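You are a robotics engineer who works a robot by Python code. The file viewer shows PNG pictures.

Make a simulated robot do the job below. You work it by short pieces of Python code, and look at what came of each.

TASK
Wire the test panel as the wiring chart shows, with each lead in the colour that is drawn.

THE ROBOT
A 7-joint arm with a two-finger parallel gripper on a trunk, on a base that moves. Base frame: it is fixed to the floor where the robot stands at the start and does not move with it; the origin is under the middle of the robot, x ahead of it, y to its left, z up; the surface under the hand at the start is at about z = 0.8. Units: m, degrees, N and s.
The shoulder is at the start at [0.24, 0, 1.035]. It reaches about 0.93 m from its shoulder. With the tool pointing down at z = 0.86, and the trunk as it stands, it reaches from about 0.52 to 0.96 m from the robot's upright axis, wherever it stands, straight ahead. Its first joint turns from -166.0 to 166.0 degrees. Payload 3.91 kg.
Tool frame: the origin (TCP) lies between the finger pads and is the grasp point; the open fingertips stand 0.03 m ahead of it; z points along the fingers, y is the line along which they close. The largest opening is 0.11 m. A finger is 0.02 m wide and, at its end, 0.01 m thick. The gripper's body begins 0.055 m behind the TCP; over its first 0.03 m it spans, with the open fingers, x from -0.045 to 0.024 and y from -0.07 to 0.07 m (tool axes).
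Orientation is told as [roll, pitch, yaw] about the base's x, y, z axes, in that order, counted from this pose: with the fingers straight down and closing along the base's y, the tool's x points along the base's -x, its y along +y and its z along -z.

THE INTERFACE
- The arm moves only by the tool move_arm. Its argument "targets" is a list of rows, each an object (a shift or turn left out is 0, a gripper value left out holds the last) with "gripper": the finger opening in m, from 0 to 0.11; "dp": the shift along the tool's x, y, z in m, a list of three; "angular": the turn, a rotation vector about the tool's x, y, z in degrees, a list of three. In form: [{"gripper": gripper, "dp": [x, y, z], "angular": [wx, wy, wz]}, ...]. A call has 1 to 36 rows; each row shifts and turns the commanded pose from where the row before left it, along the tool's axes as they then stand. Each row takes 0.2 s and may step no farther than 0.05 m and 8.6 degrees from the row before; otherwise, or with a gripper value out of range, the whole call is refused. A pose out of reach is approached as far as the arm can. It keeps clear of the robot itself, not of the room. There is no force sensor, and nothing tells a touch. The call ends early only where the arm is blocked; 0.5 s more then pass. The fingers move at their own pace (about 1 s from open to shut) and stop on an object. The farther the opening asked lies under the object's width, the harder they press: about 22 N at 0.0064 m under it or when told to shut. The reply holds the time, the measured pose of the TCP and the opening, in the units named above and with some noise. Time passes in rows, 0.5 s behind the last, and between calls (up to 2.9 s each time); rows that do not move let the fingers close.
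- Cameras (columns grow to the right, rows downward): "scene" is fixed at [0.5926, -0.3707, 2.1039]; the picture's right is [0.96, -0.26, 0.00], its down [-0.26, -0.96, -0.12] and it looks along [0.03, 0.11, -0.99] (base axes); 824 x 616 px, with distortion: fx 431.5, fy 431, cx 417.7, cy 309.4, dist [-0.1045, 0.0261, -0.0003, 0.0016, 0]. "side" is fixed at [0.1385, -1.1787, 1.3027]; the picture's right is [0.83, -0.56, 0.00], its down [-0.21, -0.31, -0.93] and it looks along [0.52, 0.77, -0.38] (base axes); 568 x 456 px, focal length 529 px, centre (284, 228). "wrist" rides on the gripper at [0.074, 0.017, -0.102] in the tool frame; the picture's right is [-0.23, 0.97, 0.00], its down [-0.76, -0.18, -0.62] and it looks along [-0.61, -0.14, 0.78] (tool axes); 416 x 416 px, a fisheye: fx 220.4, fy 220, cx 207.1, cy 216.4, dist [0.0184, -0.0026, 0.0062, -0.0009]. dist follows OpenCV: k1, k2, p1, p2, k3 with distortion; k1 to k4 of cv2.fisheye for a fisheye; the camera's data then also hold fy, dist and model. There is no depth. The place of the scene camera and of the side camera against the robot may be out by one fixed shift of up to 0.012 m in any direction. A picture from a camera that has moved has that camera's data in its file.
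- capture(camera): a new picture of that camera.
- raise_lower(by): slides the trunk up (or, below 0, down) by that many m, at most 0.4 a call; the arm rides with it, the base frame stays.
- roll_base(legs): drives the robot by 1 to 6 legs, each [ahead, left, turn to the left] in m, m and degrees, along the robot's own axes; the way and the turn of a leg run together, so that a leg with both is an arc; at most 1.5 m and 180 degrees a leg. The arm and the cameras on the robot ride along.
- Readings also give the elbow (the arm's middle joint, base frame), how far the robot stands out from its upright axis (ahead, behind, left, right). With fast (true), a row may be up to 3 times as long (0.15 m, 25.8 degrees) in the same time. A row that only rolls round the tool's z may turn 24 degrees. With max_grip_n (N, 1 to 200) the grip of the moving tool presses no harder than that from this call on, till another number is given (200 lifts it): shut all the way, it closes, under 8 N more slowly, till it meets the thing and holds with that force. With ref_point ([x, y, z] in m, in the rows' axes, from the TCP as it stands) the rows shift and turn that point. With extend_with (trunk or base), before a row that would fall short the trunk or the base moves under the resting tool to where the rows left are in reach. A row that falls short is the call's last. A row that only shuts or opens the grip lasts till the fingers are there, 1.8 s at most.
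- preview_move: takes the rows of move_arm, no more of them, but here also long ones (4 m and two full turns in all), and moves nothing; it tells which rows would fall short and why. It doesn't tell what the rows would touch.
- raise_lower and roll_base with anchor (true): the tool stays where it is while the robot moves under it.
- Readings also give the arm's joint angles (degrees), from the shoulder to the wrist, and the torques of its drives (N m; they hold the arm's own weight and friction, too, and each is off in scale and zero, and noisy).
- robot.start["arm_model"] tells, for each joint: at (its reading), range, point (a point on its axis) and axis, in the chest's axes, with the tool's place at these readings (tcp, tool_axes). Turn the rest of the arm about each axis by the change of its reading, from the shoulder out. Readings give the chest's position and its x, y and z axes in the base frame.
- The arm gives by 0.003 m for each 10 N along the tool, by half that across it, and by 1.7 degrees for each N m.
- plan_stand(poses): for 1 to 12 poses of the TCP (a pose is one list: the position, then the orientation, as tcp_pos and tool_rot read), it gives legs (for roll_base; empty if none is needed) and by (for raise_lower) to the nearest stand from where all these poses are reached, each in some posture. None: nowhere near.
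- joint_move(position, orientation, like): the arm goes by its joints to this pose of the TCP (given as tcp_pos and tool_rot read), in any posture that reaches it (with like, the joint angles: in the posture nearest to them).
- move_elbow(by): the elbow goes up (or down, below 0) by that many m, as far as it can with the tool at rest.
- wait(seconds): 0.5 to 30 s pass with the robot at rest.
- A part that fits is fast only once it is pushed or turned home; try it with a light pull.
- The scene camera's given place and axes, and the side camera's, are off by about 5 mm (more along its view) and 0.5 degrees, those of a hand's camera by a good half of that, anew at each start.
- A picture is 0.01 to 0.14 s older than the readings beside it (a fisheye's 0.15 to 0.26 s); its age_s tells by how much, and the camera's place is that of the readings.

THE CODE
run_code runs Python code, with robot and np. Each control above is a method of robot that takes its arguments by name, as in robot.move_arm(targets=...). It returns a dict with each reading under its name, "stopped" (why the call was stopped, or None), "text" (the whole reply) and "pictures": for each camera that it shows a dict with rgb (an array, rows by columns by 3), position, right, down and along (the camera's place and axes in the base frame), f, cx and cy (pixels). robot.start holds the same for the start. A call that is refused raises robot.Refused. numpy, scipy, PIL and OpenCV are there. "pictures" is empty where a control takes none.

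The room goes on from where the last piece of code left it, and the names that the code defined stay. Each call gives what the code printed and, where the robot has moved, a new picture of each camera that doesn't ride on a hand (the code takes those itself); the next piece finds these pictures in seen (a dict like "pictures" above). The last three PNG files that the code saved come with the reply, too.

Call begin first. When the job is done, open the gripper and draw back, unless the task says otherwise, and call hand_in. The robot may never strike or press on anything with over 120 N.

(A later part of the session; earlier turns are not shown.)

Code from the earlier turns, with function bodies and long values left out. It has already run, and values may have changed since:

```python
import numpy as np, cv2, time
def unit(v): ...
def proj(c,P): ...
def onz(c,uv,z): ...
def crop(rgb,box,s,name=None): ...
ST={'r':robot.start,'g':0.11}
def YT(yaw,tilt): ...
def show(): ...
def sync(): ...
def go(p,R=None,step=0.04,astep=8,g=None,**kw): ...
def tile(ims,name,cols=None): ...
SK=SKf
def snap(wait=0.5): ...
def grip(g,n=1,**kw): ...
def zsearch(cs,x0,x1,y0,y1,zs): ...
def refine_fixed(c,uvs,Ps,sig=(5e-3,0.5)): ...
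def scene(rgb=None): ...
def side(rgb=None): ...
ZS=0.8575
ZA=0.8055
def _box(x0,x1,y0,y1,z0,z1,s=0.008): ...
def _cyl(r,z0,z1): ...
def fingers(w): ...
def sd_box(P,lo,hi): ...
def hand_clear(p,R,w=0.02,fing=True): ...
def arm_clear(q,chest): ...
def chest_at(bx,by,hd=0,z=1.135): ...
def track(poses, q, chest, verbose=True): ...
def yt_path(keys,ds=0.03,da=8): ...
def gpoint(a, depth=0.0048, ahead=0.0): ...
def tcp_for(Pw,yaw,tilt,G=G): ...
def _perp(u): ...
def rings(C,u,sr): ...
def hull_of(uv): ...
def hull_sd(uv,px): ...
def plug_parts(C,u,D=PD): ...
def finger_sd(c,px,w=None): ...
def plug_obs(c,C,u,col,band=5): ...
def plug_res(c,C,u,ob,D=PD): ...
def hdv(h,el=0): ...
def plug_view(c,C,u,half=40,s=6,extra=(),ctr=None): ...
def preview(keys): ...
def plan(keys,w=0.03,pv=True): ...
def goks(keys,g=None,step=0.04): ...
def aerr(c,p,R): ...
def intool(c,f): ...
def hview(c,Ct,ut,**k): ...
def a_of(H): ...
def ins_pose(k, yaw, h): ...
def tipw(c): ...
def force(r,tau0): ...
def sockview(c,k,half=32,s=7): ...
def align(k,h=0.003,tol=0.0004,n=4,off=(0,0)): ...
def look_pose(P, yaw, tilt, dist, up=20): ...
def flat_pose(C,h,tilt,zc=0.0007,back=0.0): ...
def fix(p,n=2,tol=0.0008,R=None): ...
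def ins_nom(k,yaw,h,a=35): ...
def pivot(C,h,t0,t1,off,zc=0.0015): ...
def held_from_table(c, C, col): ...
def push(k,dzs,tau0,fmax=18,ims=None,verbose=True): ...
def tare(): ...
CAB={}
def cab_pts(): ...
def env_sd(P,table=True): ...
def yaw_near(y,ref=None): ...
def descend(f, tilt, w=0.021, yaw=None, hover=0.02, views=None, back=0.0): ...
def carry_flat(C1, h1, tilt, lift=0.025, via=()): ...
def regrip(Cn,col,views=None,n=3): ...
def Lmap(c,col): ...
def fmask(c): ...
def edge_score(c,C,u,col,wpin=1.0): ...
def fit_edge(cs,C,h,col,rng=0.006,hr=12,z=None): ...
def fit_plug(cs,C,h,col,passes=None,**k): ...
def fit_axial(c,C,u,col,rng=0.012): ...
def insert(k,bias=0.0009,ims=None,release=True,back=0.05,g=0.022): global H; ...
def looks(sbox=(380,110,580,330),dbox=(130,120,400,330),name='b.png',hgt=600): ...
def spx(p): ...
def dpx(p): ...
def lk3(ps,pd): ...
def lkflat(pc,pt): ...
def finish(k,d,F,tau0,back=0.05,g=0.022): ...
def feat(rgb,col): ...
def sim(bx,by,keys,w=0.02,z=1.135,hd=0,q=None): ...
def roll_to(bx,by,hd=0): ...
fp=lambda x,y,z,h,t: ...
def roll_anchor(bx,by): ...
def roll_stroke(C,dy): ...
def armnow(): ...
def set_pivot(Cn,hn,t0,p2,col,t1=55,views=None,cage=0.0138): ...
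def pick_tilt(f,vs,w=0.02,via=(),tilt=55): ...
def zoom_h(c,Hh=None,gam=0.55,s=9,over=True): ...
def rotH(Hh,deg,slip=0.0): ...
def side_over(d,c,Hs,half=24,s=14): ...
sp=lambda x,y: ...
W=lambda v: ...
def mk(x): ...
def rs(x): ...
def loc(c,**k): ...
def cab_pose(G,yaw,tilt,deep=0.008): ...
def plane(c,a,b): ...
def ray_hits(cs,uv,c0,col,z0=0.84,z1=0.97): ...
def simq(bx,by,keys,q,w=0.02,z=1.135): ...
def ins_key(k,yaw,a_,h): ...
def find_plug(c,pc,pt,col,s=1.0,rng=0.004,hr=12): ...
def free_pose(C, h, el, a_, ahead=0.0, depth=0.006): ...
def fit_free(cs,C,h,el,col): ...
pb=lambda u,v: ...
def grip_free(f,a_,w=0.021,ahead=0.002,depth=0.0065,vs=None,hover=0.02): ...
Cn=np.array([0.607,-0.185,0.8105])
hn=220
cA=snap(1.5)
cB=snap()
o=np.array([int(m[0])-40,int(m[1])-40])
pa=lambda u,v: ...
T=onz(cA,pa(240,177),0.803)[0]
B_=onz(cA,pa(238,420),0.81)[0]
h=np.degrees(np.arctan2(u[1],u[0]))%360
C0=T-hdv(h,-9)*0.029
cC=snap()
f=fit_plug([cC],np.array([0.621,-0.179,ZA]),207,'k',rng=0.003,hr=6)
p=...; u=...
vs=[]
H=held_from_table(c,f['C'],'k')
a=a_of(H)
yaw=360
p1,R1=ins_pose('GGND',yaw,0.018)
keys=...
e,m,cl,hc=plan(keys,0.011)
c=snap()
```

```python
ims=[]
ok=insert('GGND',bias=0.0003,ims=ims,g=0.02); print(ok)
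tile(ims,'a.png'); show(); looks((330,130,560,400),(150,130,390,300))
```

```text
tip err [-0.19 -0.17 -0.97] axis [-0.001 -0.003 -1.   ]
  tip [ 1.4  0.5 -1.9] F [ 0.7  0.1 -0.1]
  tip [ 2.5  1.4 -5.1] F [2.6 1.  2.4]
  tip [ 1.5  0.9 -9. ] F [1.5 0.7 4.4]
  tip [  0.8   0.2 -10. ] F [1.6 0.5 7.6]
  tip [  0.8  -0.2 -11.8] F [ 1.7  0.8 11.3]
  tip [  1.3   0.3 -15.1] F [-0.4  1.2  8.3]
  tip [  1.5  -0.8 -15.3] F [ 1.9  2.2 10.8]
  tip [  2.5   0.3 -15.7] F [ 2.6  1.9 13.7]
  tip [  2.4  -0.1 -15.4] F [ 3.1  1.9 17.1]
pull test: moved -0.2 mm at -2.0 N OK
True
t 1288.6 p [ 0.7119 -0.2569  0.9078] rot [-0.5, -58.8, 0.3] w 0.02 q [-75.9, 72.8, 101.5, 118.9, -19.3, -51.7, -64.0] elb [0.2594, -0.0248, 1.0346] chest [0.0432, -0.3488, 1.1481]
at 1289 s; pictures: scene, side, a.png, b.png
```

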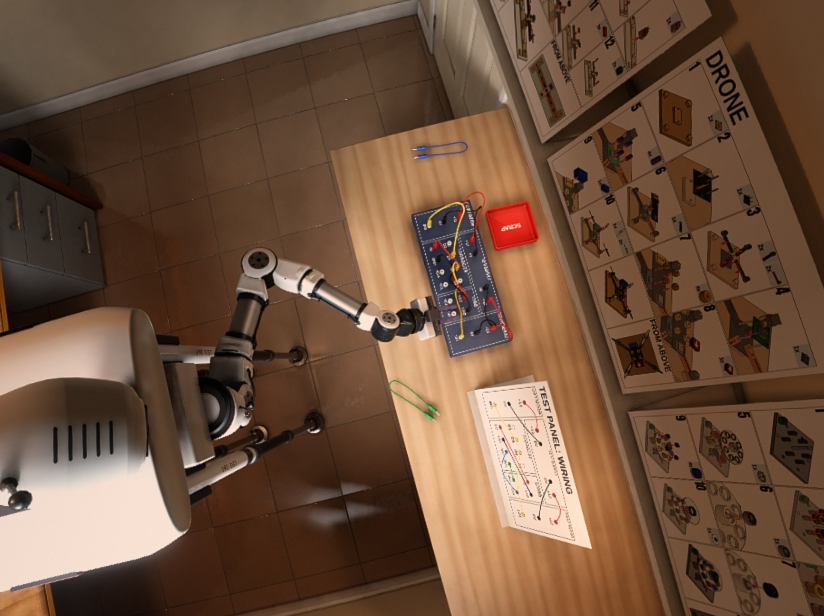

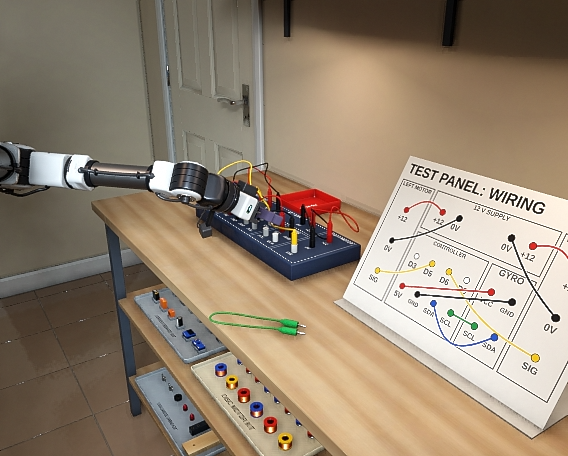

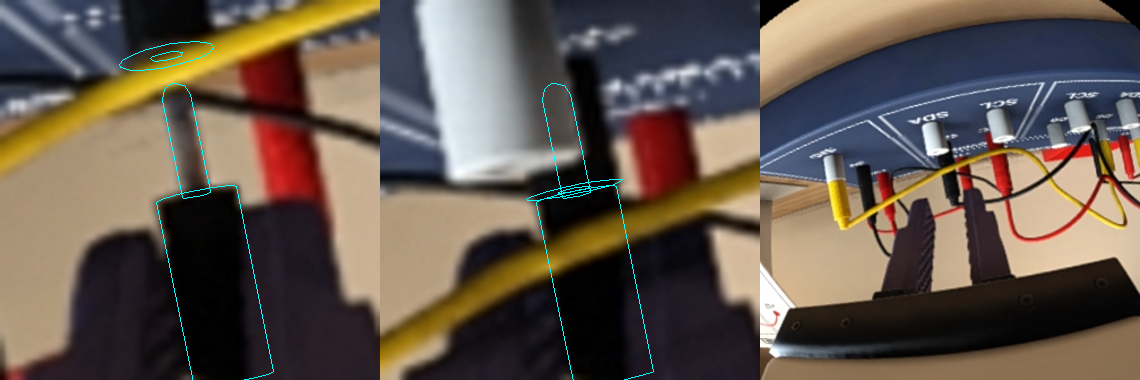

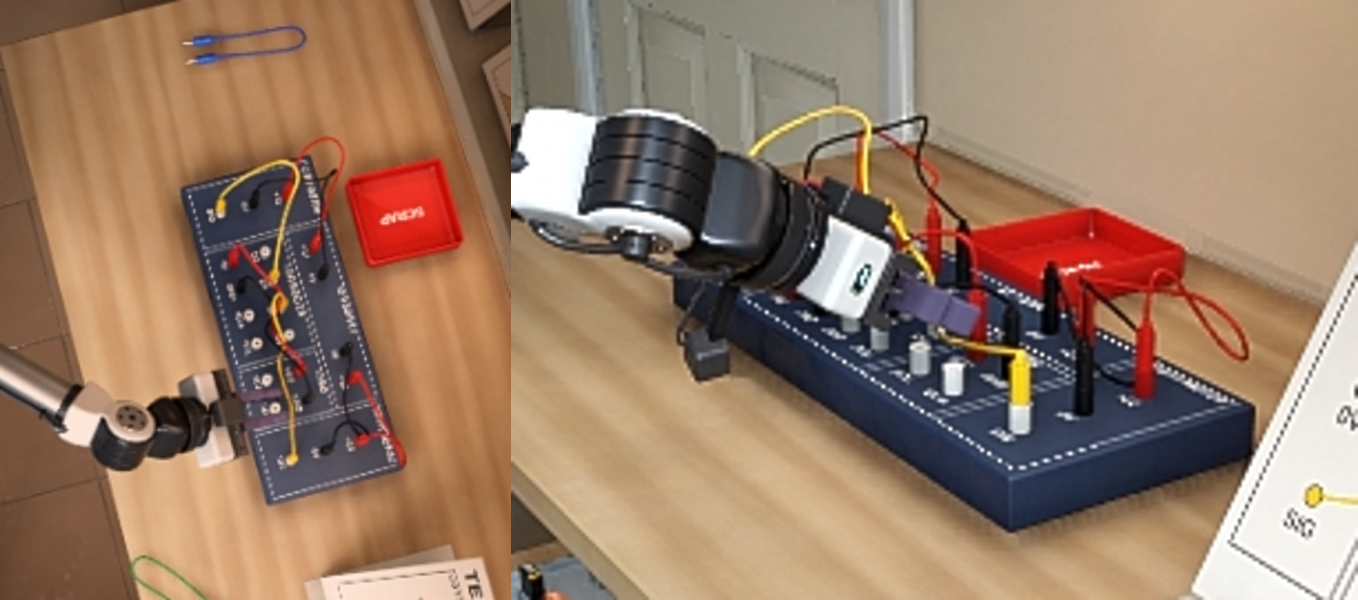

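```python
CAB['k3']=[[0.734,-0.0855,0.895],[0.742,-0.095,0.915],[0.752,-0.13,0.89],[0.748,-0.165,0.86],[0.775,-0.2,0.885],[0.79,-0.235,0.9],[0.779,-0.256,0.895]]
keys=[(ST['cp']+[-0.02,0,0.05],360,-45),((0.76,-0.19,0.99),360,-10)]
e,m,cl,hc=plan(keys,0.02); assert e<0.002 and min(v[0] for v in hc.values())>0.008
goks(keys,step=0.04); c=snap(); loc(c); cP=c; ims=[crop(c['rgb'],(0,0,416,260),2.2)]
keys=[((0.64,-0.35,0.97),410,5),((0.56,-0.50,0.91),470,25)]
e,m,cl,hc=plan(keys,0.02); assert e<0.002 and min(v[0] for v in hc.values())>0.012
goks(keys,step=0.04); c=snap(); ims.append(crop(c['rgb'],(0,0,416,260),2.2)); tile(ims,'a.png',cols=1); show()
```

```text
ik 0.0 (np.float64(26.2), 4) (0.2, 'table') {'body': (0.102, 'posts'), 'neck': (0.16, 'posts'), 'cam': (0.119, 'table'), 'fing': (0.037, 'cable')}
every row is in reach
loc 6 [-0.25  0.   -0.92 -0.01  0.01  0.04] rms px 0.09
ik 0.0216 (np.float64(0.0), 7) (0.138, 'table') {'body': (0.113, 'cable'), 'neck': (0.161, 'chart'), 'cam': (0.182, 'cable'), 'fing': (0.044, 'cable')}
every row is in reach
Traceback (most recent call last):
  File "code153", line 6, in <module>
    e,m,cl,hc=plan(keys,0.02); assert e<0.002 and min(v[0] for v in hc.values())>0.012
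                                      ^^^^^^^^^^^^^^^^^^^^^^^^^^^^^^^^^^^^^^^^^^^^^^^^
AssertionError
at 1291 s; pictures: scene, side
```

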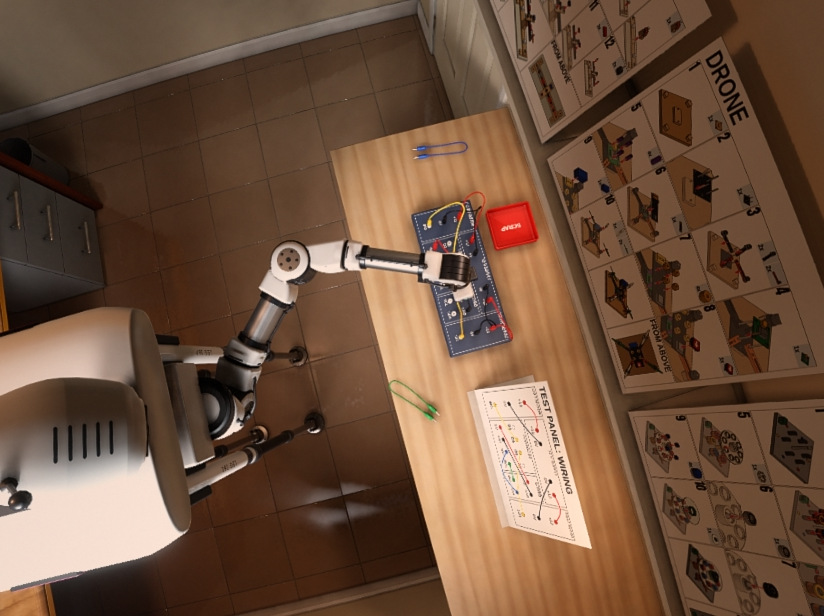

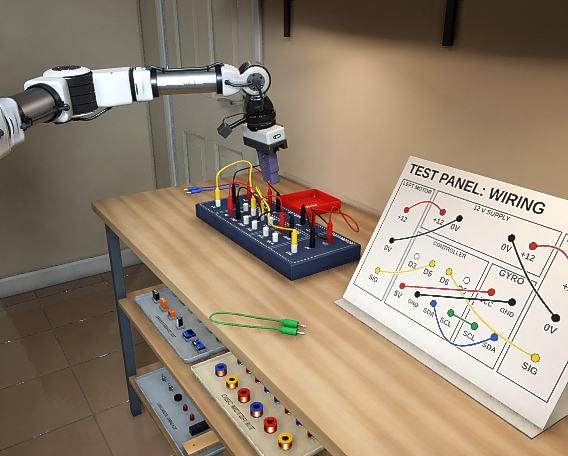

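```python
tile(ims,'a.png')
print(onz(seen['scene'],[(330,608),(438,572)],0.0))
q=np.array(ST['r']['joint angles'])
p,R=flat_pose(np.array([0.565,-0.545,ZA]),300,55)
kg=[((0.62,-0.40,0.97),400,5),((0.56,-0.50,0.91),470,35),(p+[0,0,0.02],480,55),(p,480,55),(p+[0,0,0.05],470,45),((0.62,-0.40,0.90),430,15),((0.66,-0.25,0.92),380,-20),ins_key('CSCL',360,35,0.02),ins_key('CSCL',360,35,-0.02)]
for bx in (-0.15,-0.08):
    for by in (-0.5,-0.6,-0.7):
        qs=simq(bx,by,kg,q)
```

```text
[[-0.1268 -1.409   0.    ]
 [ 0.4182 -1.3714  0.    ]]
(-0.15, -0.5) 0.0 0.0 (np.float64(23.1), 6) (0.085, 'table') {'body': (0.021, 'table'), 'neck': (0.053, 'table'), 'cam': (0.107, 'table'), 'fing': (0.005, 'posts')}
(-0.15, -0.6) 0.0 0.0 (np.float64(21.4), 6) (0.085, 'table') {'body': (0.021, 'table'), 'neck': (0.053, 'table'), 'cam': (0.107, 'table'), 'fing': (0.005, 'posts')}
(-0.15, -0.7) 0.0 0.0213 (np.float64(0.3), 4) (0.085, 'table') {'body': (0.021, 'table'), 'neck': (0.053, 'table'), 'cam': (0.107, 'table'), 'fing': (0.005, 'posts')}
(-0.08, -0.5) 0.0 0.0 (np.float64(17.8), 4) (0.085, 'table') {'body': (0.021, 'table'), 'neck': (0.053, 'table'), 'cam': (0.107, 'table'), 'fing': (0.005, 'posts')}
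(-0.08, -0.6) 0.0 0.0 (np.float64(23.3), 6) (0.085, 'table') {'body': (0.021, 'table'), 'neck': (0.053, 'table'), 'cam': (0.107, 'table'), 'fing': (0.005, 'posts')}
(-0.08, -0.7) 0.0 0.0 (np.float64(21.1), 6) (0.085, 'table') {'body': (0.021, 'table'), 'neck': (0.053, 'table'), 'cam': (0.107, 'table'), 'fing': (0.005, 'posts')}
at 1291 s; pictures: a.png
```

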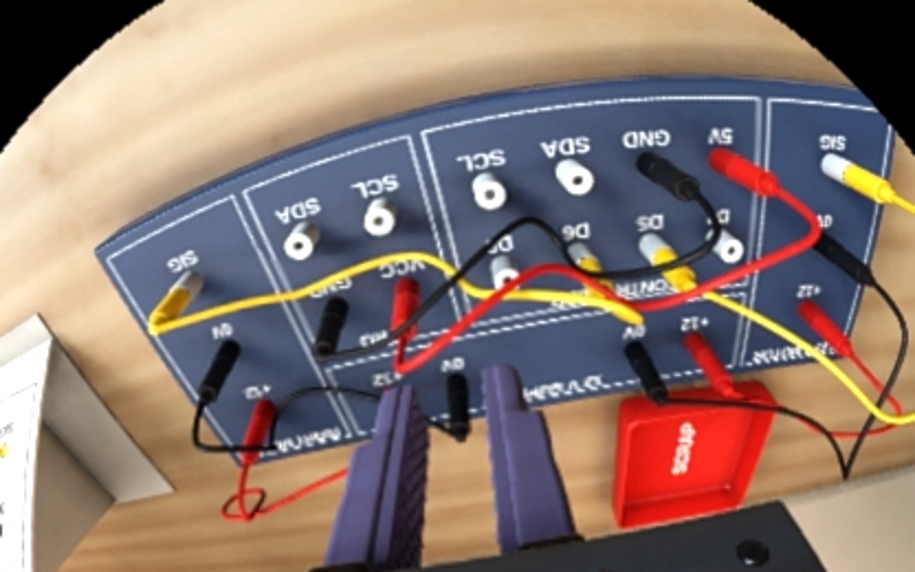

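```python
goks([((0.62,-0.18,1.0),380,0)],step=0.04); roll_to(-0.1,-0.55); sync(); show()
keys=[((0.58,-0.45,0.96),430,15),((0.555,-0.505,0.895),475,35)]
e,m,cl,hc=plan(keys,0.02); assert e<0.002 and min(v[0] for v in hc.values())>0.012
goks(keys,step=0.04); c=snap(); crop(c['rgb'],(100,60,316,276),4).save('a.png'); show()
```

```text
[-0.1047, -0.5512, 0.0] [0.0377, -0.5488, 1.1401] [0.768, 0.34, 0.394, 0.34]
t 1294.8 p [ 0.6144 -0.3801  0.9976] rot [-0.1, 0.3, 19.7] w 0.02 q [-70.7, 97.9, 87.3, 101.3, -98.6, -91.1, -50.6] elb [0.2891, -0.224, 1.1917] chest [0.0377, -0.5488, 1.1401]
ik 0.0 (np.float64(22.7), 7) (0.203, 'table') {'body': (0.114, 'table'), 'neck': (0.16, 'table'), 'cam': (0.212, 'table'), 'fing': (0.139, 'panel')}
every row is in reach
t 1299.6 p [ 0.5543 -0.5052  0.8961] rot [-0.3, 35.1, 114.8] w 0.02 q [-84.6, 82.7, 98.7, 123.1, -96.4, -55.7, -148.5] elb [0.2054, -0.1984, 1.0902] chest [0.0368, -0.5492, 1.1414]
at 1300 s; pictures: scene, side, a.png
```

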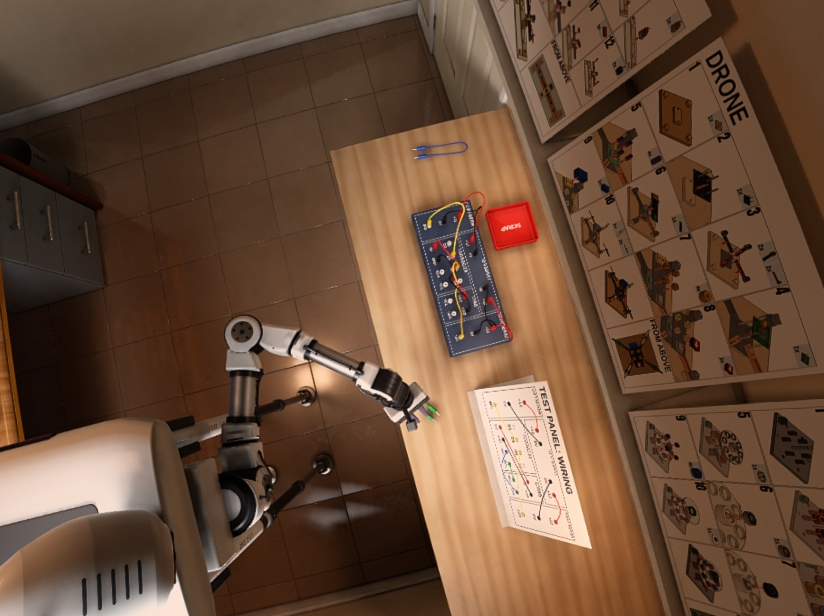

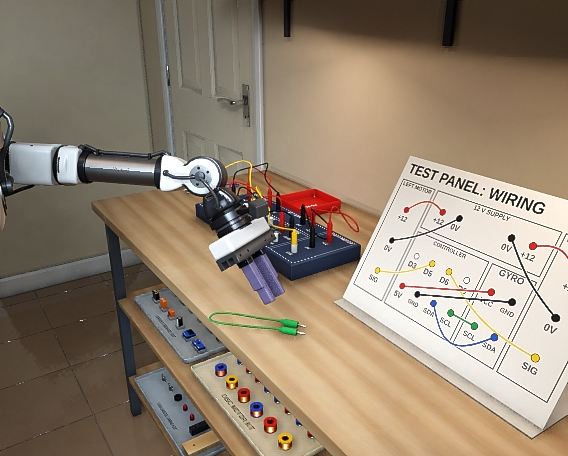

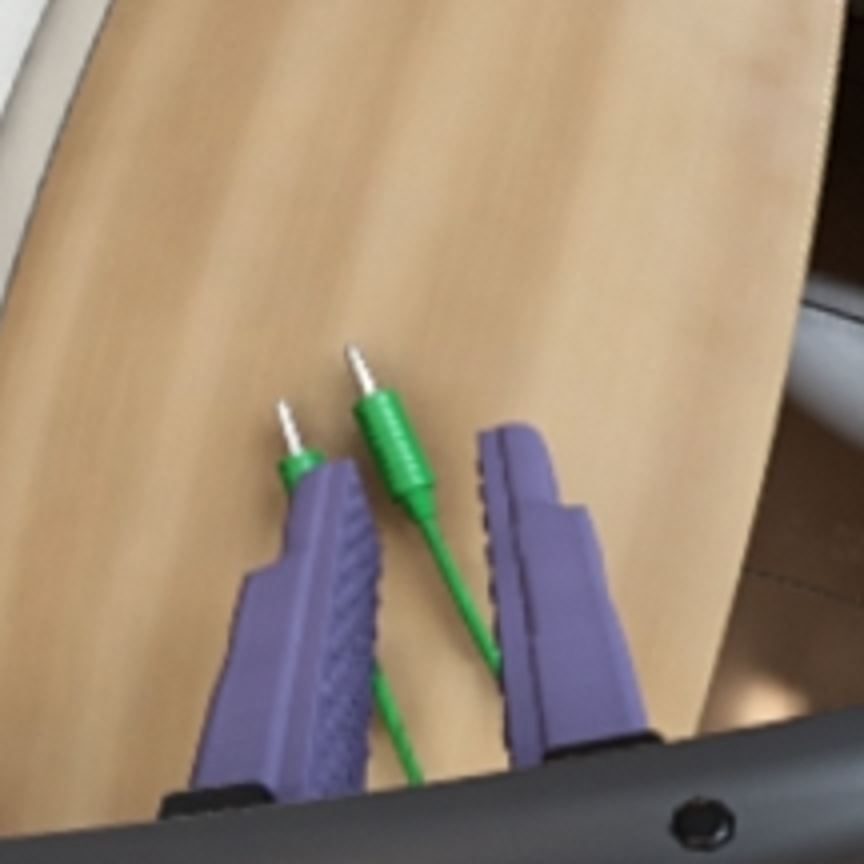

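```python
f=find_plug(c,(400+394,240+443),(400+350,240+345),'g',s=4)
T2=onz(c,(np.array([400+281,240+400])+.5)/4-.5,ZA)[0]; F2=onz(c,(np.array([400+299,240+457])+.5)/4-.5,ZA)[0]
l=hdv(f['h']+90); print('neighbour tip lateral',(T2-f['C'])@l,'axial',(T2-f['C'])@f['u'],'front lateral',(F2-f['C'])@l)
p,R=flat_pose(f['C'],f['h'],55); yw=yaw_near(f['h']+180); print(yw)
plan([(p+[0,0,0.03],yw,55),(p,yw,55)],0.016)
tile([plug_view(c,f['C'],f['u'])],'a.png')
```

```text
guess [ 0.5826 -0.5339  0.8055] -52.1 fit [ 0.5824 -0.5331  0.8055] -53.4 -0.74
neighbour tip lateral 0.02226622554344244 axial 0.023368203932790845 front lateral 0.02347587504765992
486.6212298468227
ik 0.0 (np.float64(23.6), 7) (0.085, 'table') {'body': (0.021, 'table'), 'neck': (0.053, 'table'), 'cam': (0.133, 'table'), 'fing': (0.11, 'chart')}
every row is in reach
at 1300 s; pictures: scene, side, a.png
```

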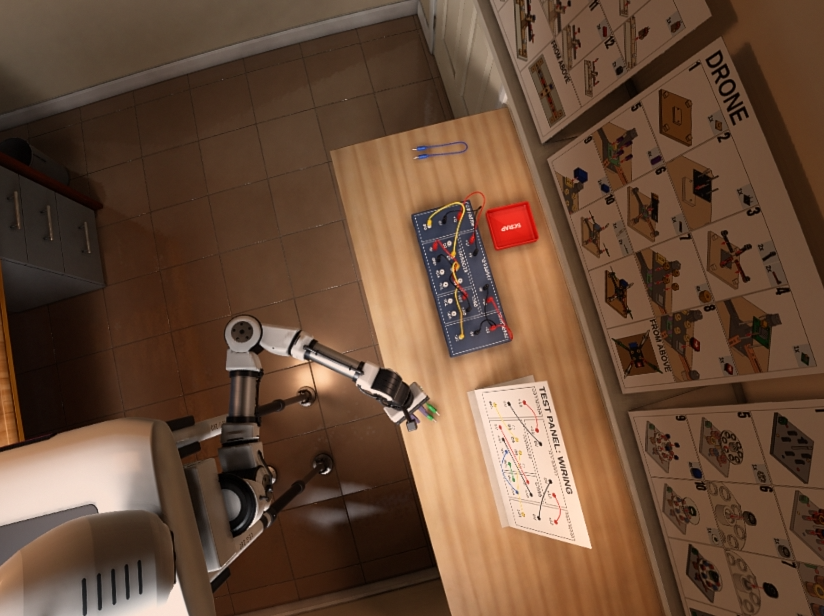

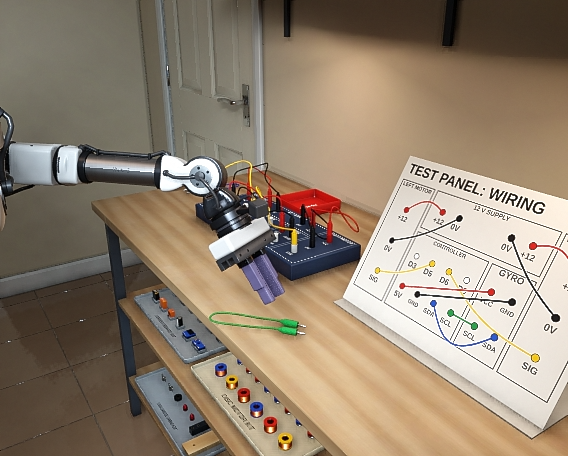

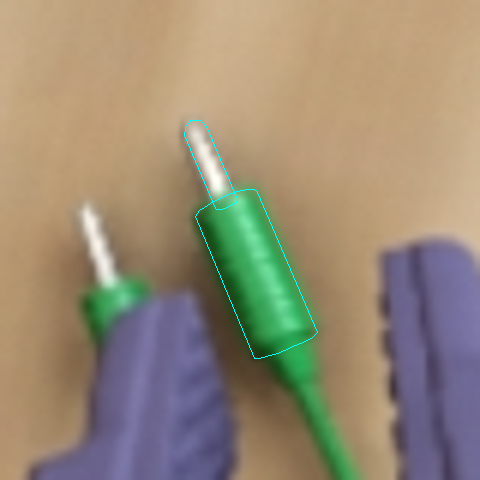

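```python
vs=[]
goks([(p+[0,0,0.03],yw,55)],g=0.0148,step=0.03)
f,c=descend(f,55,w=0.0148,views=vs); grip(0.0); c=snap(); print('w',c['w']); H=held_from_table(c,f['C'],'g'); vs.append(zoom_h(c,s=6))
tile(vs,'a1.png'); show()
```

```text
hover fit [ 0.5829 -0.5336  0.8055] -52.5 -0.53
corner z 0.7994 err [ 0.1  0.9 -1.3]
w 0.0106
axial -0.4 q 0.38 Ct [-0.0053 -0.      0.027 ] depth 5.6 ahead 0.2
t 1307.0 p [ 0.5714 -0.5174  0.8249] rot [0.0, 55.5, 127.5] w 0.0106 q [-94.8, 64.3, 109.4, 120.0, -88.3, -38.1, -142.6] elb [0.1455, -0.2286, 0.9718] chest [0.0365, -0.5492, 1.1415]
at 1307 s; pictures: scene, side, a1.png
```

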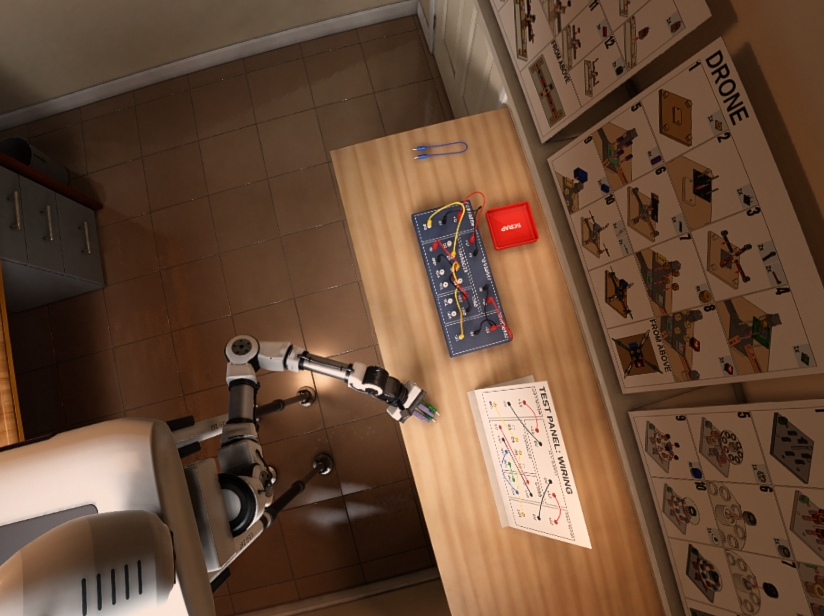

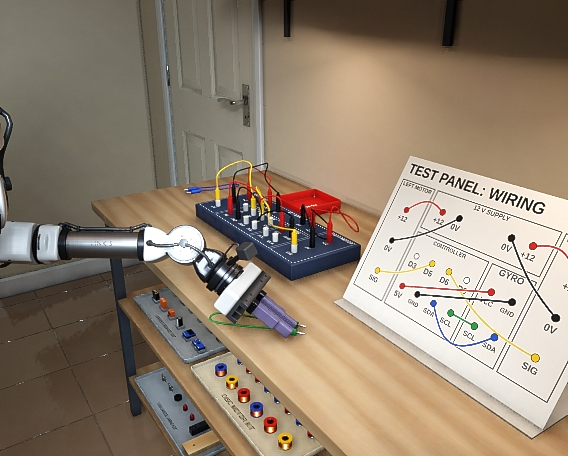

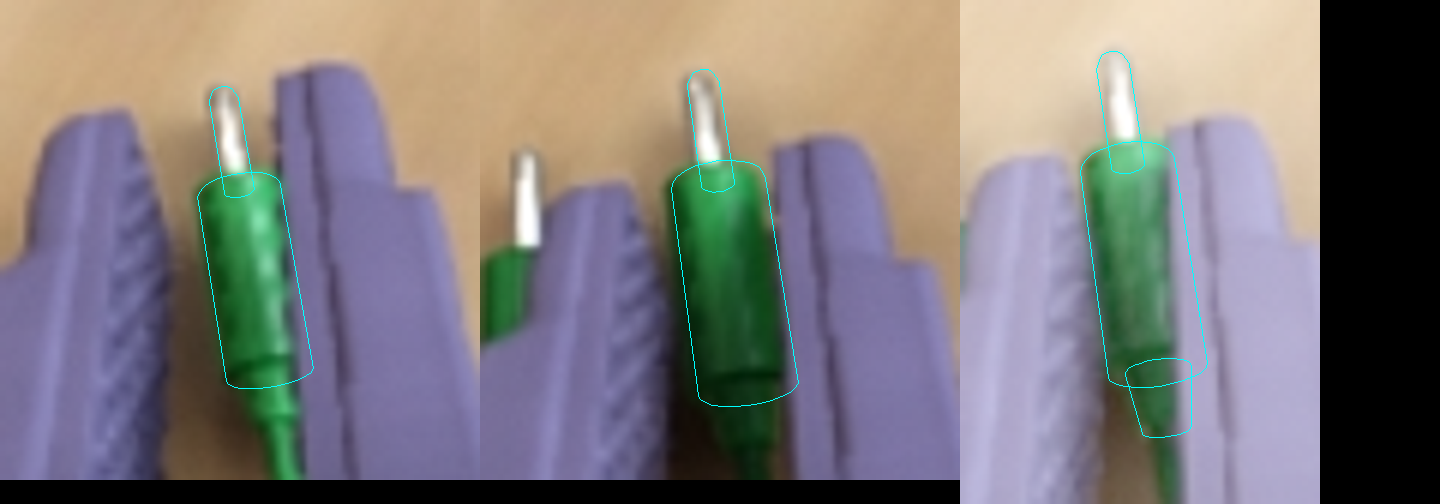

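```python
keys=[(ST['cp']+[0,0,0.03],487,55),((0.585,-0.51,0.89),460,45),((0.59,-0.44,0.90),440,30),((0.59,-0.36,0.90),425,15)]
e,m,cl,hc=plan(keys,0.011); assert e<0.002 and min(v[0] for v in hc.values())>0.012
goks(keys,step=0.02); show(); looks((350,220,560,460),(130,170,370,370))
```

```text
ik 0.0 (np.float64(24.8), 4) (0.098, 'table') {'body': (0.034, 'table'), 'neck': (0.066, 'table'), 'cam': (0.146, 'table'), 'fing': (0.092, 'panel')}
every row is in reach
t 1312.3 p [ 0.5877 -0.3597  0.9001] rot [0.2, 14.7, 65.2] w 0.0111 q [-75.0, 86.1, 92.7, 96.6, -100.5, -88.9, -86.5] elb [0.2637, -0.2141, 1.1175] chest [0.0367, -0.5491, 1.1414]
at 1313 s; pictures: scene, side, b.png
```

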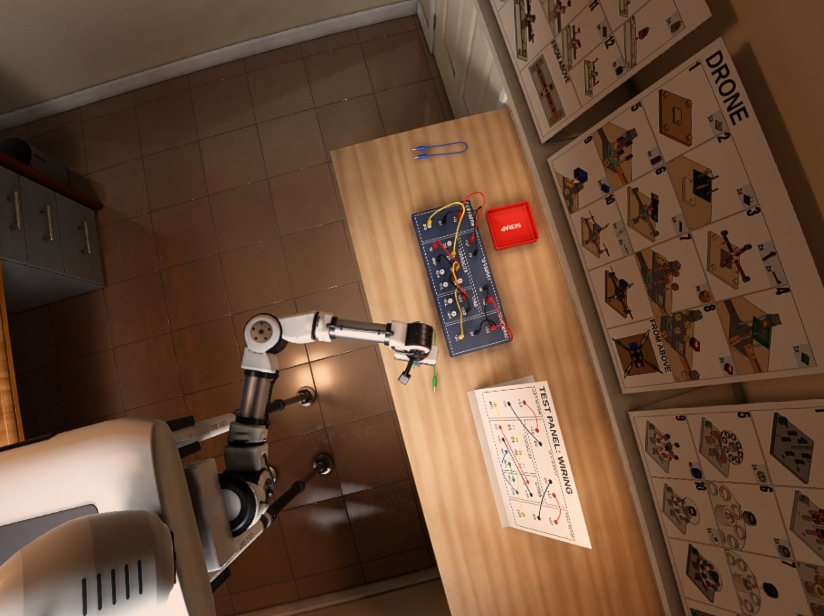

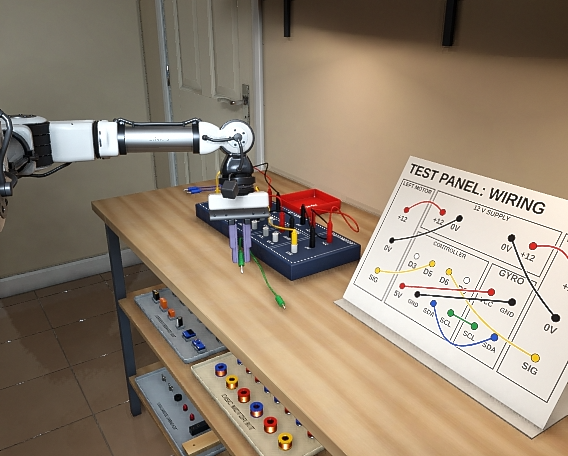

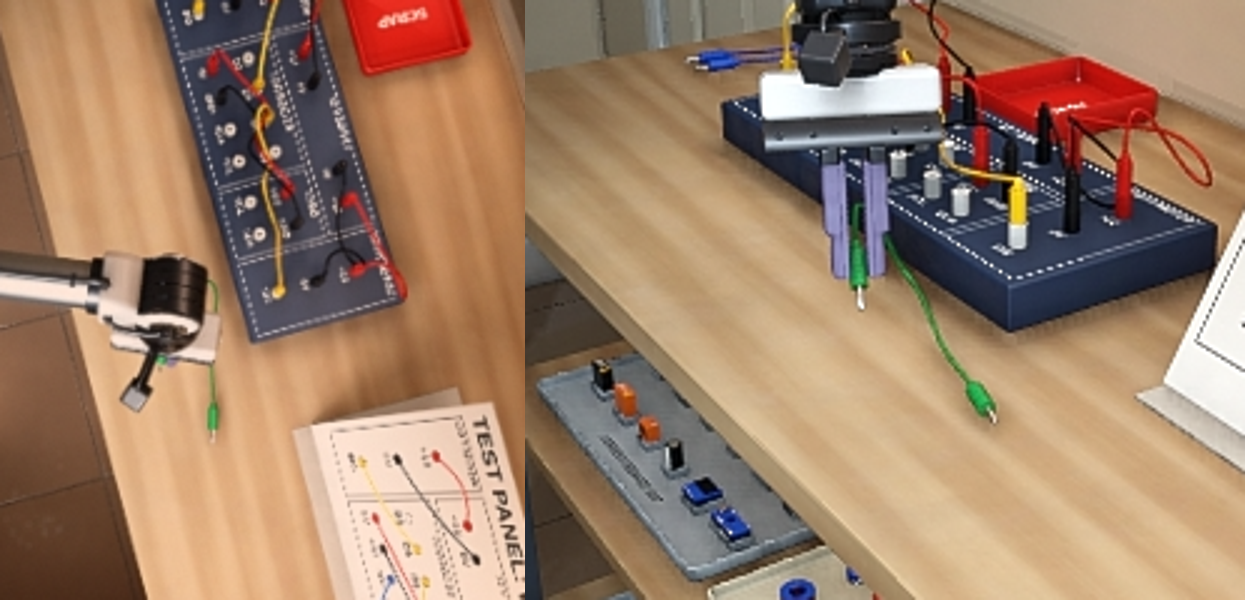

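```python
a=a_of(H); yaw=368; p1,R1=ins_pose('CSCL',yaw,0.016); p0_,_=ins_pose('CSCL',yaw,-0.02); print(hand_clear(p0_,R1,0.02))
keys=[((0.55,-0.24,0.89),420,10),((0.55,-0.14,0.89),410,0),((0.63,-0.15,0.91),390,-20),(p1+[-0.02,0.0,0.006],yaw,-a),(p1,yaw,-a)]
e,m,cl,hc=plan(keys,0.011)
assert e<0.002 and min(v[0] for v in hc.values())>0.008
goks(keys,step=0.02)
c=snap(); loc(c); tile([sockview(c,'CSCL'),crop(c['rgb'],(0,0,416,416),1.4)],'a.png')
show(); looks((330,170,560,420),(150,150,390,330))
```

```text
{'body': (0.05, 'cable'), 'neck': (0.108, 'cable'), 'cam': (0.109, 'table'), 'fing': (0.005, 'posts')}
ik 0.0 (np.float64(26.5), 6) (0.174, 'cable') {'body': (0.078, 'posts'), 'neck': (0.136, 'cable'), 'cam': (0.143, 'panel'), 'fing': (0.016, 'cable')}
every row is in reach
loc 5 [-0.4   0.32 -0.61 -0.03  0.01 -0.04] rms px 0.23
t 1322.1 p [ 0.7142 -0.1683  0.9227] rot [0.0, -34.4, 8.2] w 0.0111 q [-79.1, 80.5, 86.6, 81.5, -73.4, -58.1, -12.0] elb [0.2382, -0.2054, 1.0853] chest [0.0356, -0.5489, 1.1422]
at 1322 s; pictures: scene, side, a.png, b.png
```

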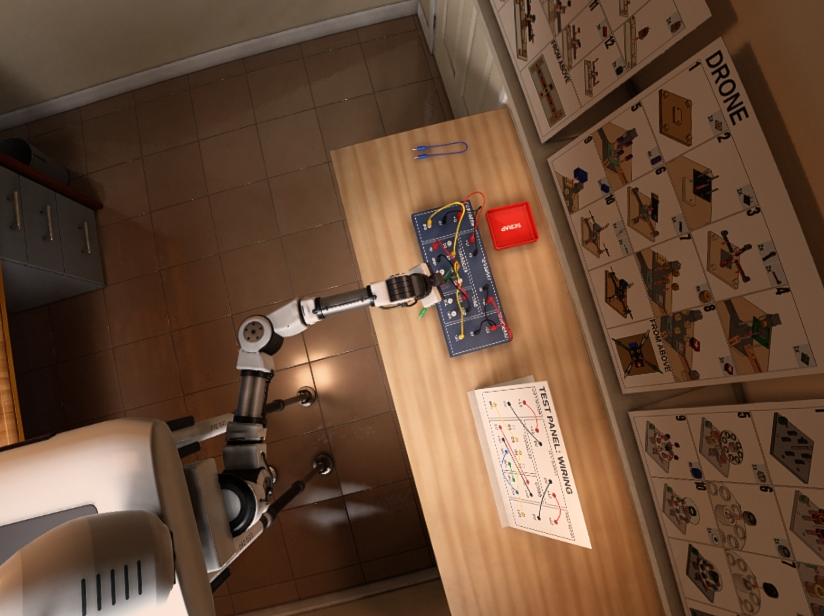

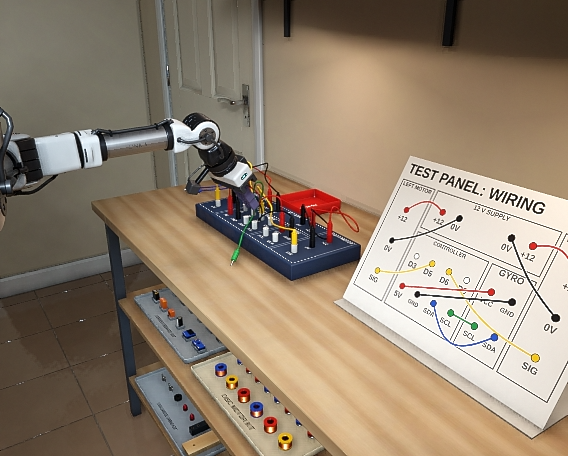

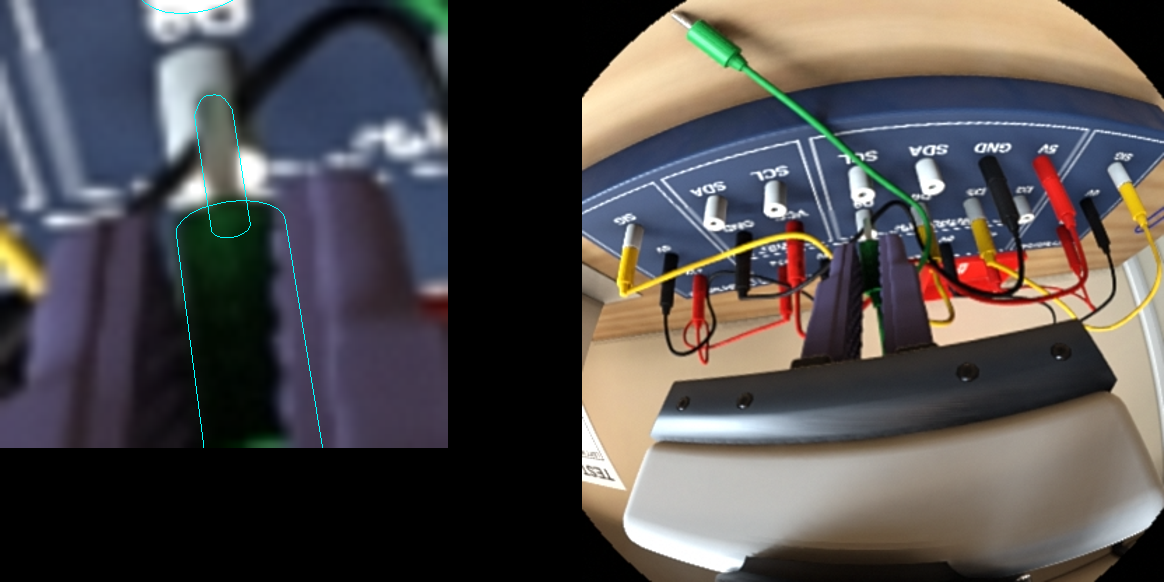

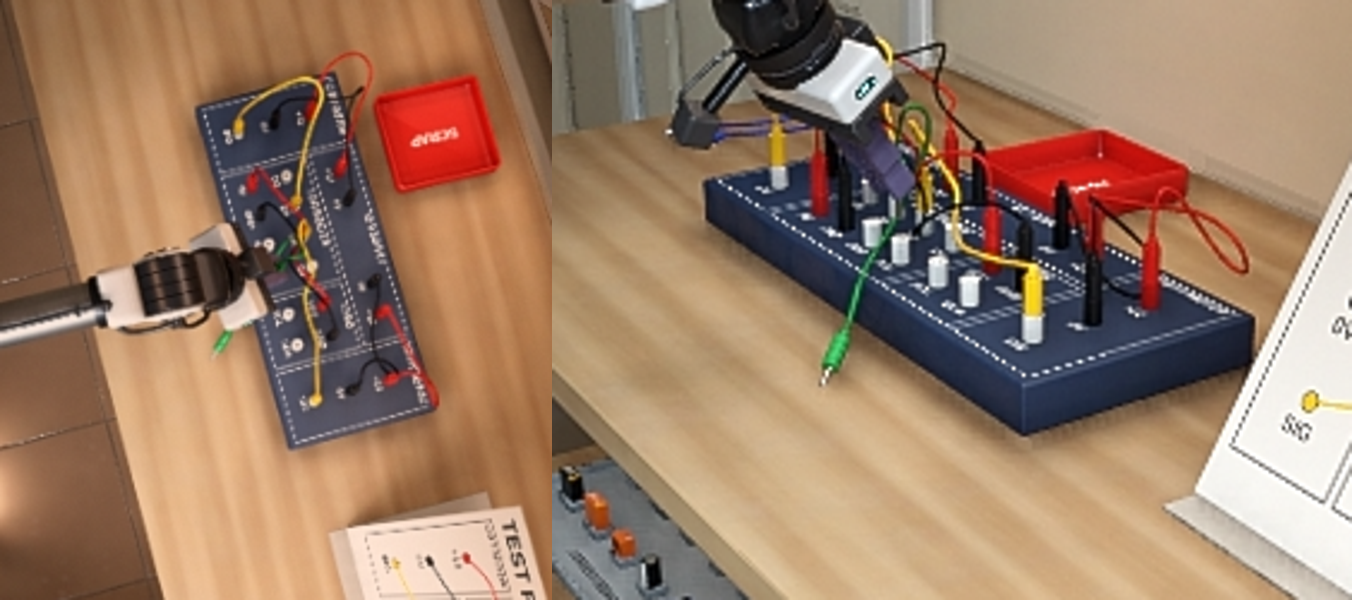

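```python
ims=[]
ok=insert('CSCL',bias=0.0005,ims=ims,g=0.019); print(ok)
tile(ims,'a.png'); show(); looks((330,170,560,420),(150,150,390,330))
```

```text
tip err [-0.03 -0.84 -2.28] axis [-0.002 -0.001 -1.   ]
tip err [-0.17  0.76  0.68] axis [-0.002 -0.001 -1.   ]
tip err [-0.09 -0.79 -0.5 ] axis [-0.002 -0.    -1.   ]
  tip [ 0.4  0.8 -1.2] F [ 0.2  0.3 -0.5]
  tip [ 1.1  0.7 -4.5] F [ 2.5 -0.1  3. ]
  tip [ 0.9  0.7 -9.4] F [1.4 1.6 5.5]
  tip [  1.4   0.6 -11.1] F [ 2.2 -0.4  9.2]
  tip [  1.1   0.6 -11.9] F [ 2.7  1.  12.3]
  tip [  1.    0.7 -16. ] F [ 0.9  1.1 10.2]
  tip [  1.1   0.7 -16.1] F [-0.9 -0.2 13.7]
  tip [  1.    0.8 -16.1] F [ 0.8 -0.5 17. ]
pull test: moved 0.2 mm at -2.0 N OK
True
t 1344.6 p [ 0.686  -0.1721  0.9283] rot [-0.1, -34.5, 8.1] w 0.0187 q [-83.8, 80.2, 86.1, 87.9, -72.3, -59.7, -13.6] elb [0.2095, -0.1998, 1.08] chest [0.0367, -0.5484, 1.1396]
at 1345 s; pictures: scene, side, a.png, b.png
```

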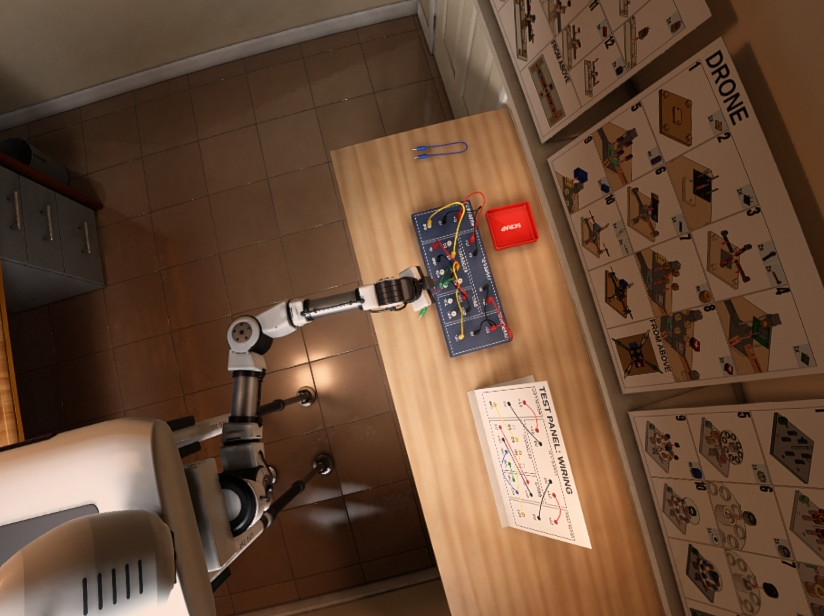

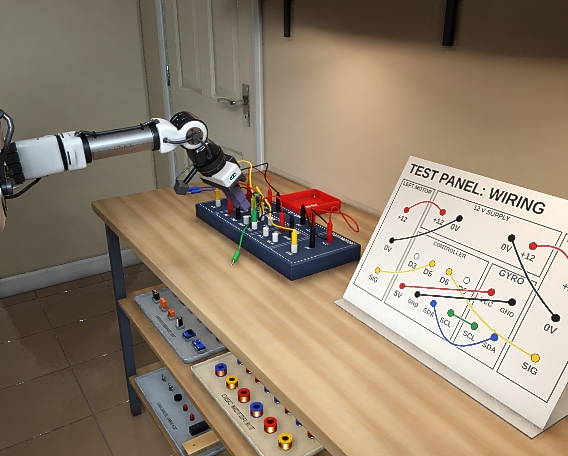

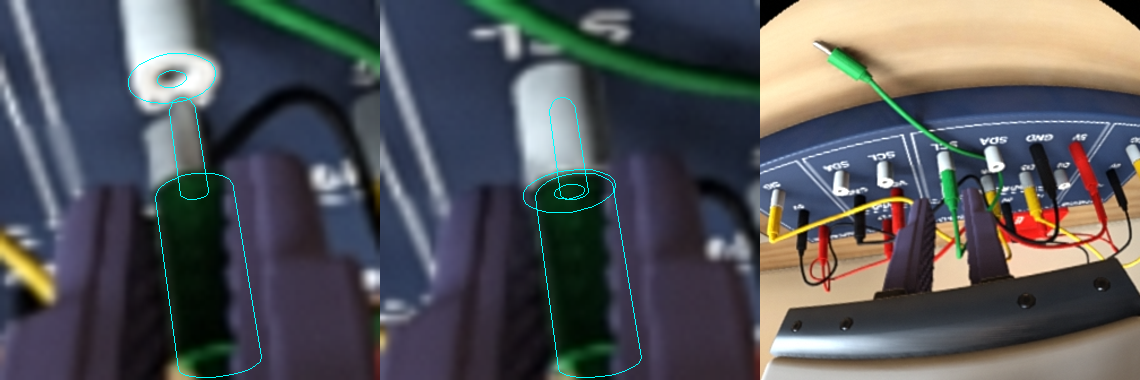

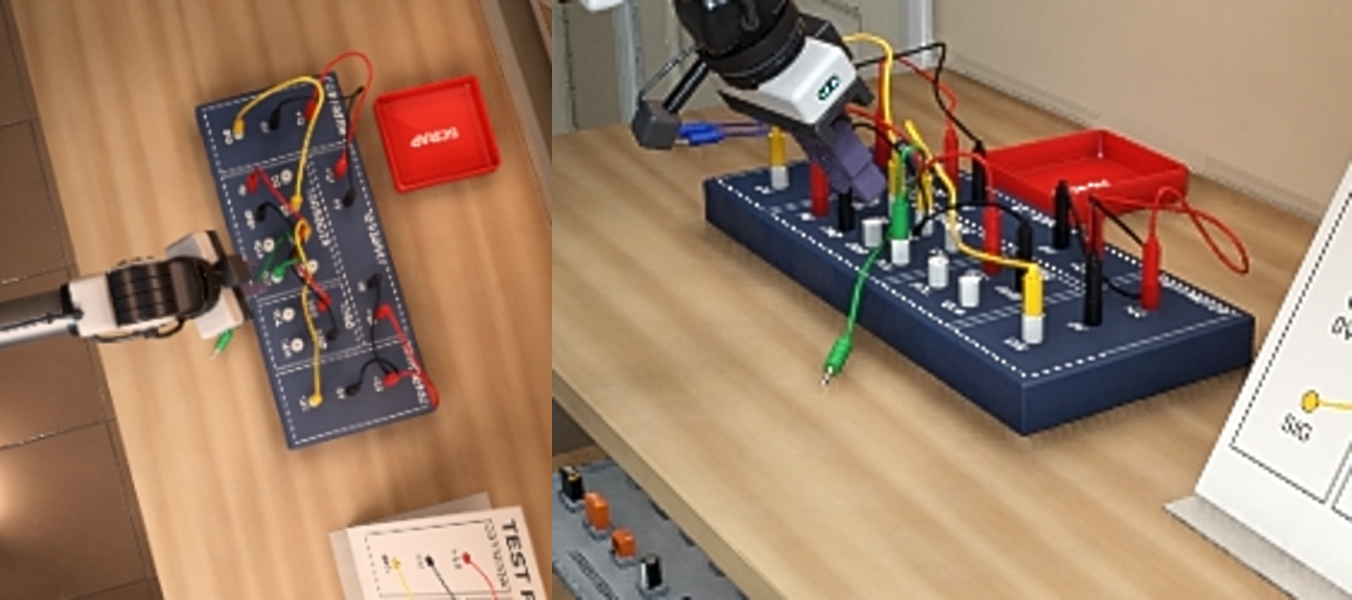

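```python
CAB['g1']=[[0.734,-0.165,0.895],[0.745,-0.155,0.92],[0.755,-0.145,0.89],[0.735,-0.145,0.85],[0.70,-0.175,0.845]]
c=snap(); loc(c)
f=find_plug(c,(40+(846-760)*336/380,65*336/380),(40+(813-760)*336/380,42*336/380),'g',rng=0.006); vs=[plug_view(c,f['C'],f['u'])]
t0=5; p,R=flat_pose(f['C'],f['h'],t0); yw=yaw_near(f['h']+180)
keys=[(ST['cp']+[-0.03,-0.01,0.02],375,-25),(p+[-0.008,-0.005,0.08],yw,t0-5),(p+[0,0,0.03],yw,t0)]
e,m,cl,hc=plan(keys+[(p,yw,t0)],0.021)
assert e<0.002 and min(v[0] for v in hc.values())>0.004
goks(keys,g=0.021,step=0.03); c=snap(); f=fit_plug([c],f['C'],f['h'],'g'); print(f); vs.append(plug_view(c,f['C'],f['u']))
tile(vs,'a1.png')
```

```text
loc 4 [ 0.31  0.47 -0.07 -0.01 -0.01  0.03] rms px 0.09
guess [ 0.6529 -0.2232  0.8055] -150.2 fit [ 0.6518 -0.2227  0.8055] -147.7 -0.79
ik 0.0 (np.float64(25.6), 6) (0.088, 'cable') {'body': (0.022, 'cable'), 'neck': (0.058, 'cable'), 'cam': (0.126, 'table'), 'fing': (0.017, 'panel')}
every row is in reach
{'C': array([ 0.6514, -0.2215,  0.8055]), 'h': -142.12609853538123, 'u': array([-0.7894, -0.6139,  0.    ]), 'rms': -0.8374129040890381, 'col': 'g'}
at 1349 s; pictures: scene, side, a1.png
```

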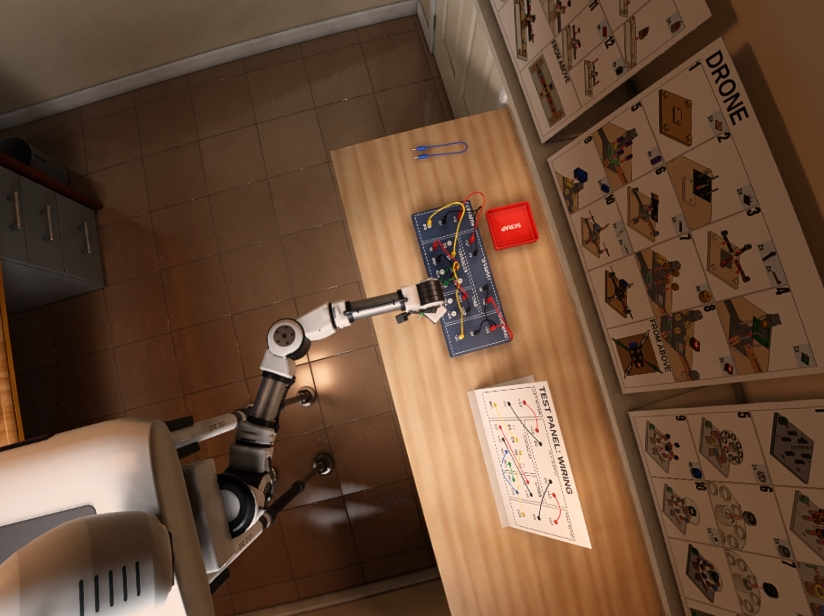

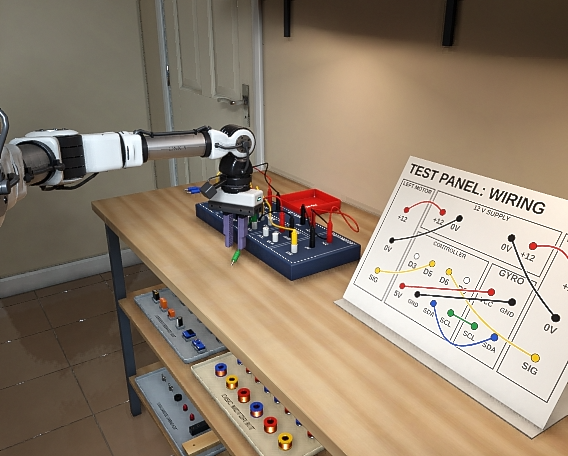

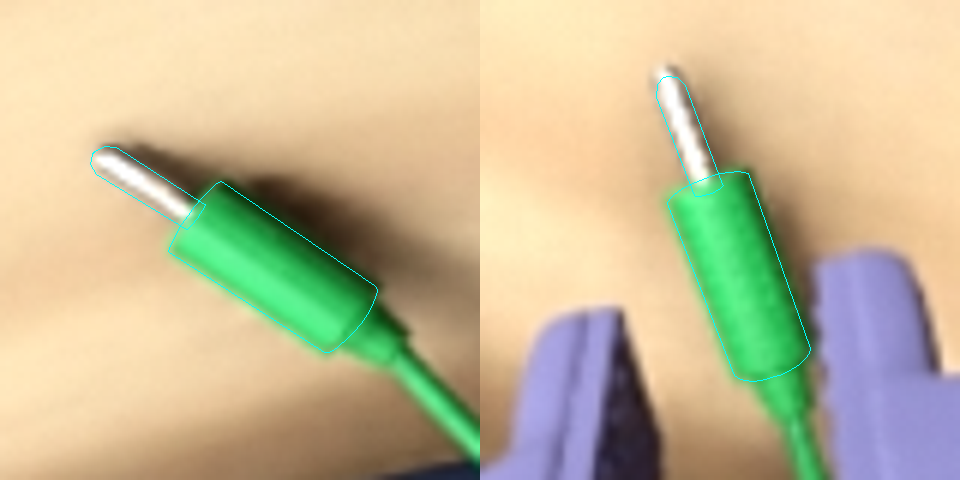

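```python
vs=[]
f,c=descend(f,t0); grip(0.0); c=snap(); print('w',c['w']); vs.append(plug_view(c,f['C'],f['u']))
assert c['w']>0.009
Ct=c['R'].T@(f['C']+[0,0,0.002]-c['P']); Ct[1]=0; print(Ct)
Cn=np.array([0.585,-0.275,0.810]); hn=222; t1=t0-5; pn=Cn-YT(hn+180,t1)@Ct; yw=ST['yt'][0]
keys=[(ST['cp']+[-0.005,-0.003,0.012],yw,t0),(pn+[-0.012,-0.01,0.02],hn+180,t1),(pn+[0,0,0.003],hn+180,t1)]
e,m,cl,hc=plan(keys,0.021); assert e<0.002 and min(v[0] for v in hc.values())>0.006
goks(keys,step=0.012); c=snap(); go(ST['cp']+pn-c['P'],step=0.004); grip(0.024); go(ST['cp']+[0.008,0.008,0.035],step=0.01)
cA=snap(1.5); vs.append(plug_view(cA,Cn,hdv(hn,-10),half=60,s=4))
tile(vs,'a1.png'); looks((330,170,560,420),(170,170,330,290))
```

```text
hover fit [ 0.6519 -0.2209  0.8055] -141.3 -0.89
corner z 0.8008 err [-0.8  0.5  0.1]
w 0.0107
[-0.0009  0.      0.0242]
ik 0.0 (np.float64(25.8), 6) (0.099, 'cable') {'body': (0.032, 'cable'), 'neck': (0.068, 'cable'), 'cam': (0.125, 'table'), 'fing': (0.021, 'panel')}
every row is in reach
at 1363 s; pictures: scene, side, a1.png, b.png
```

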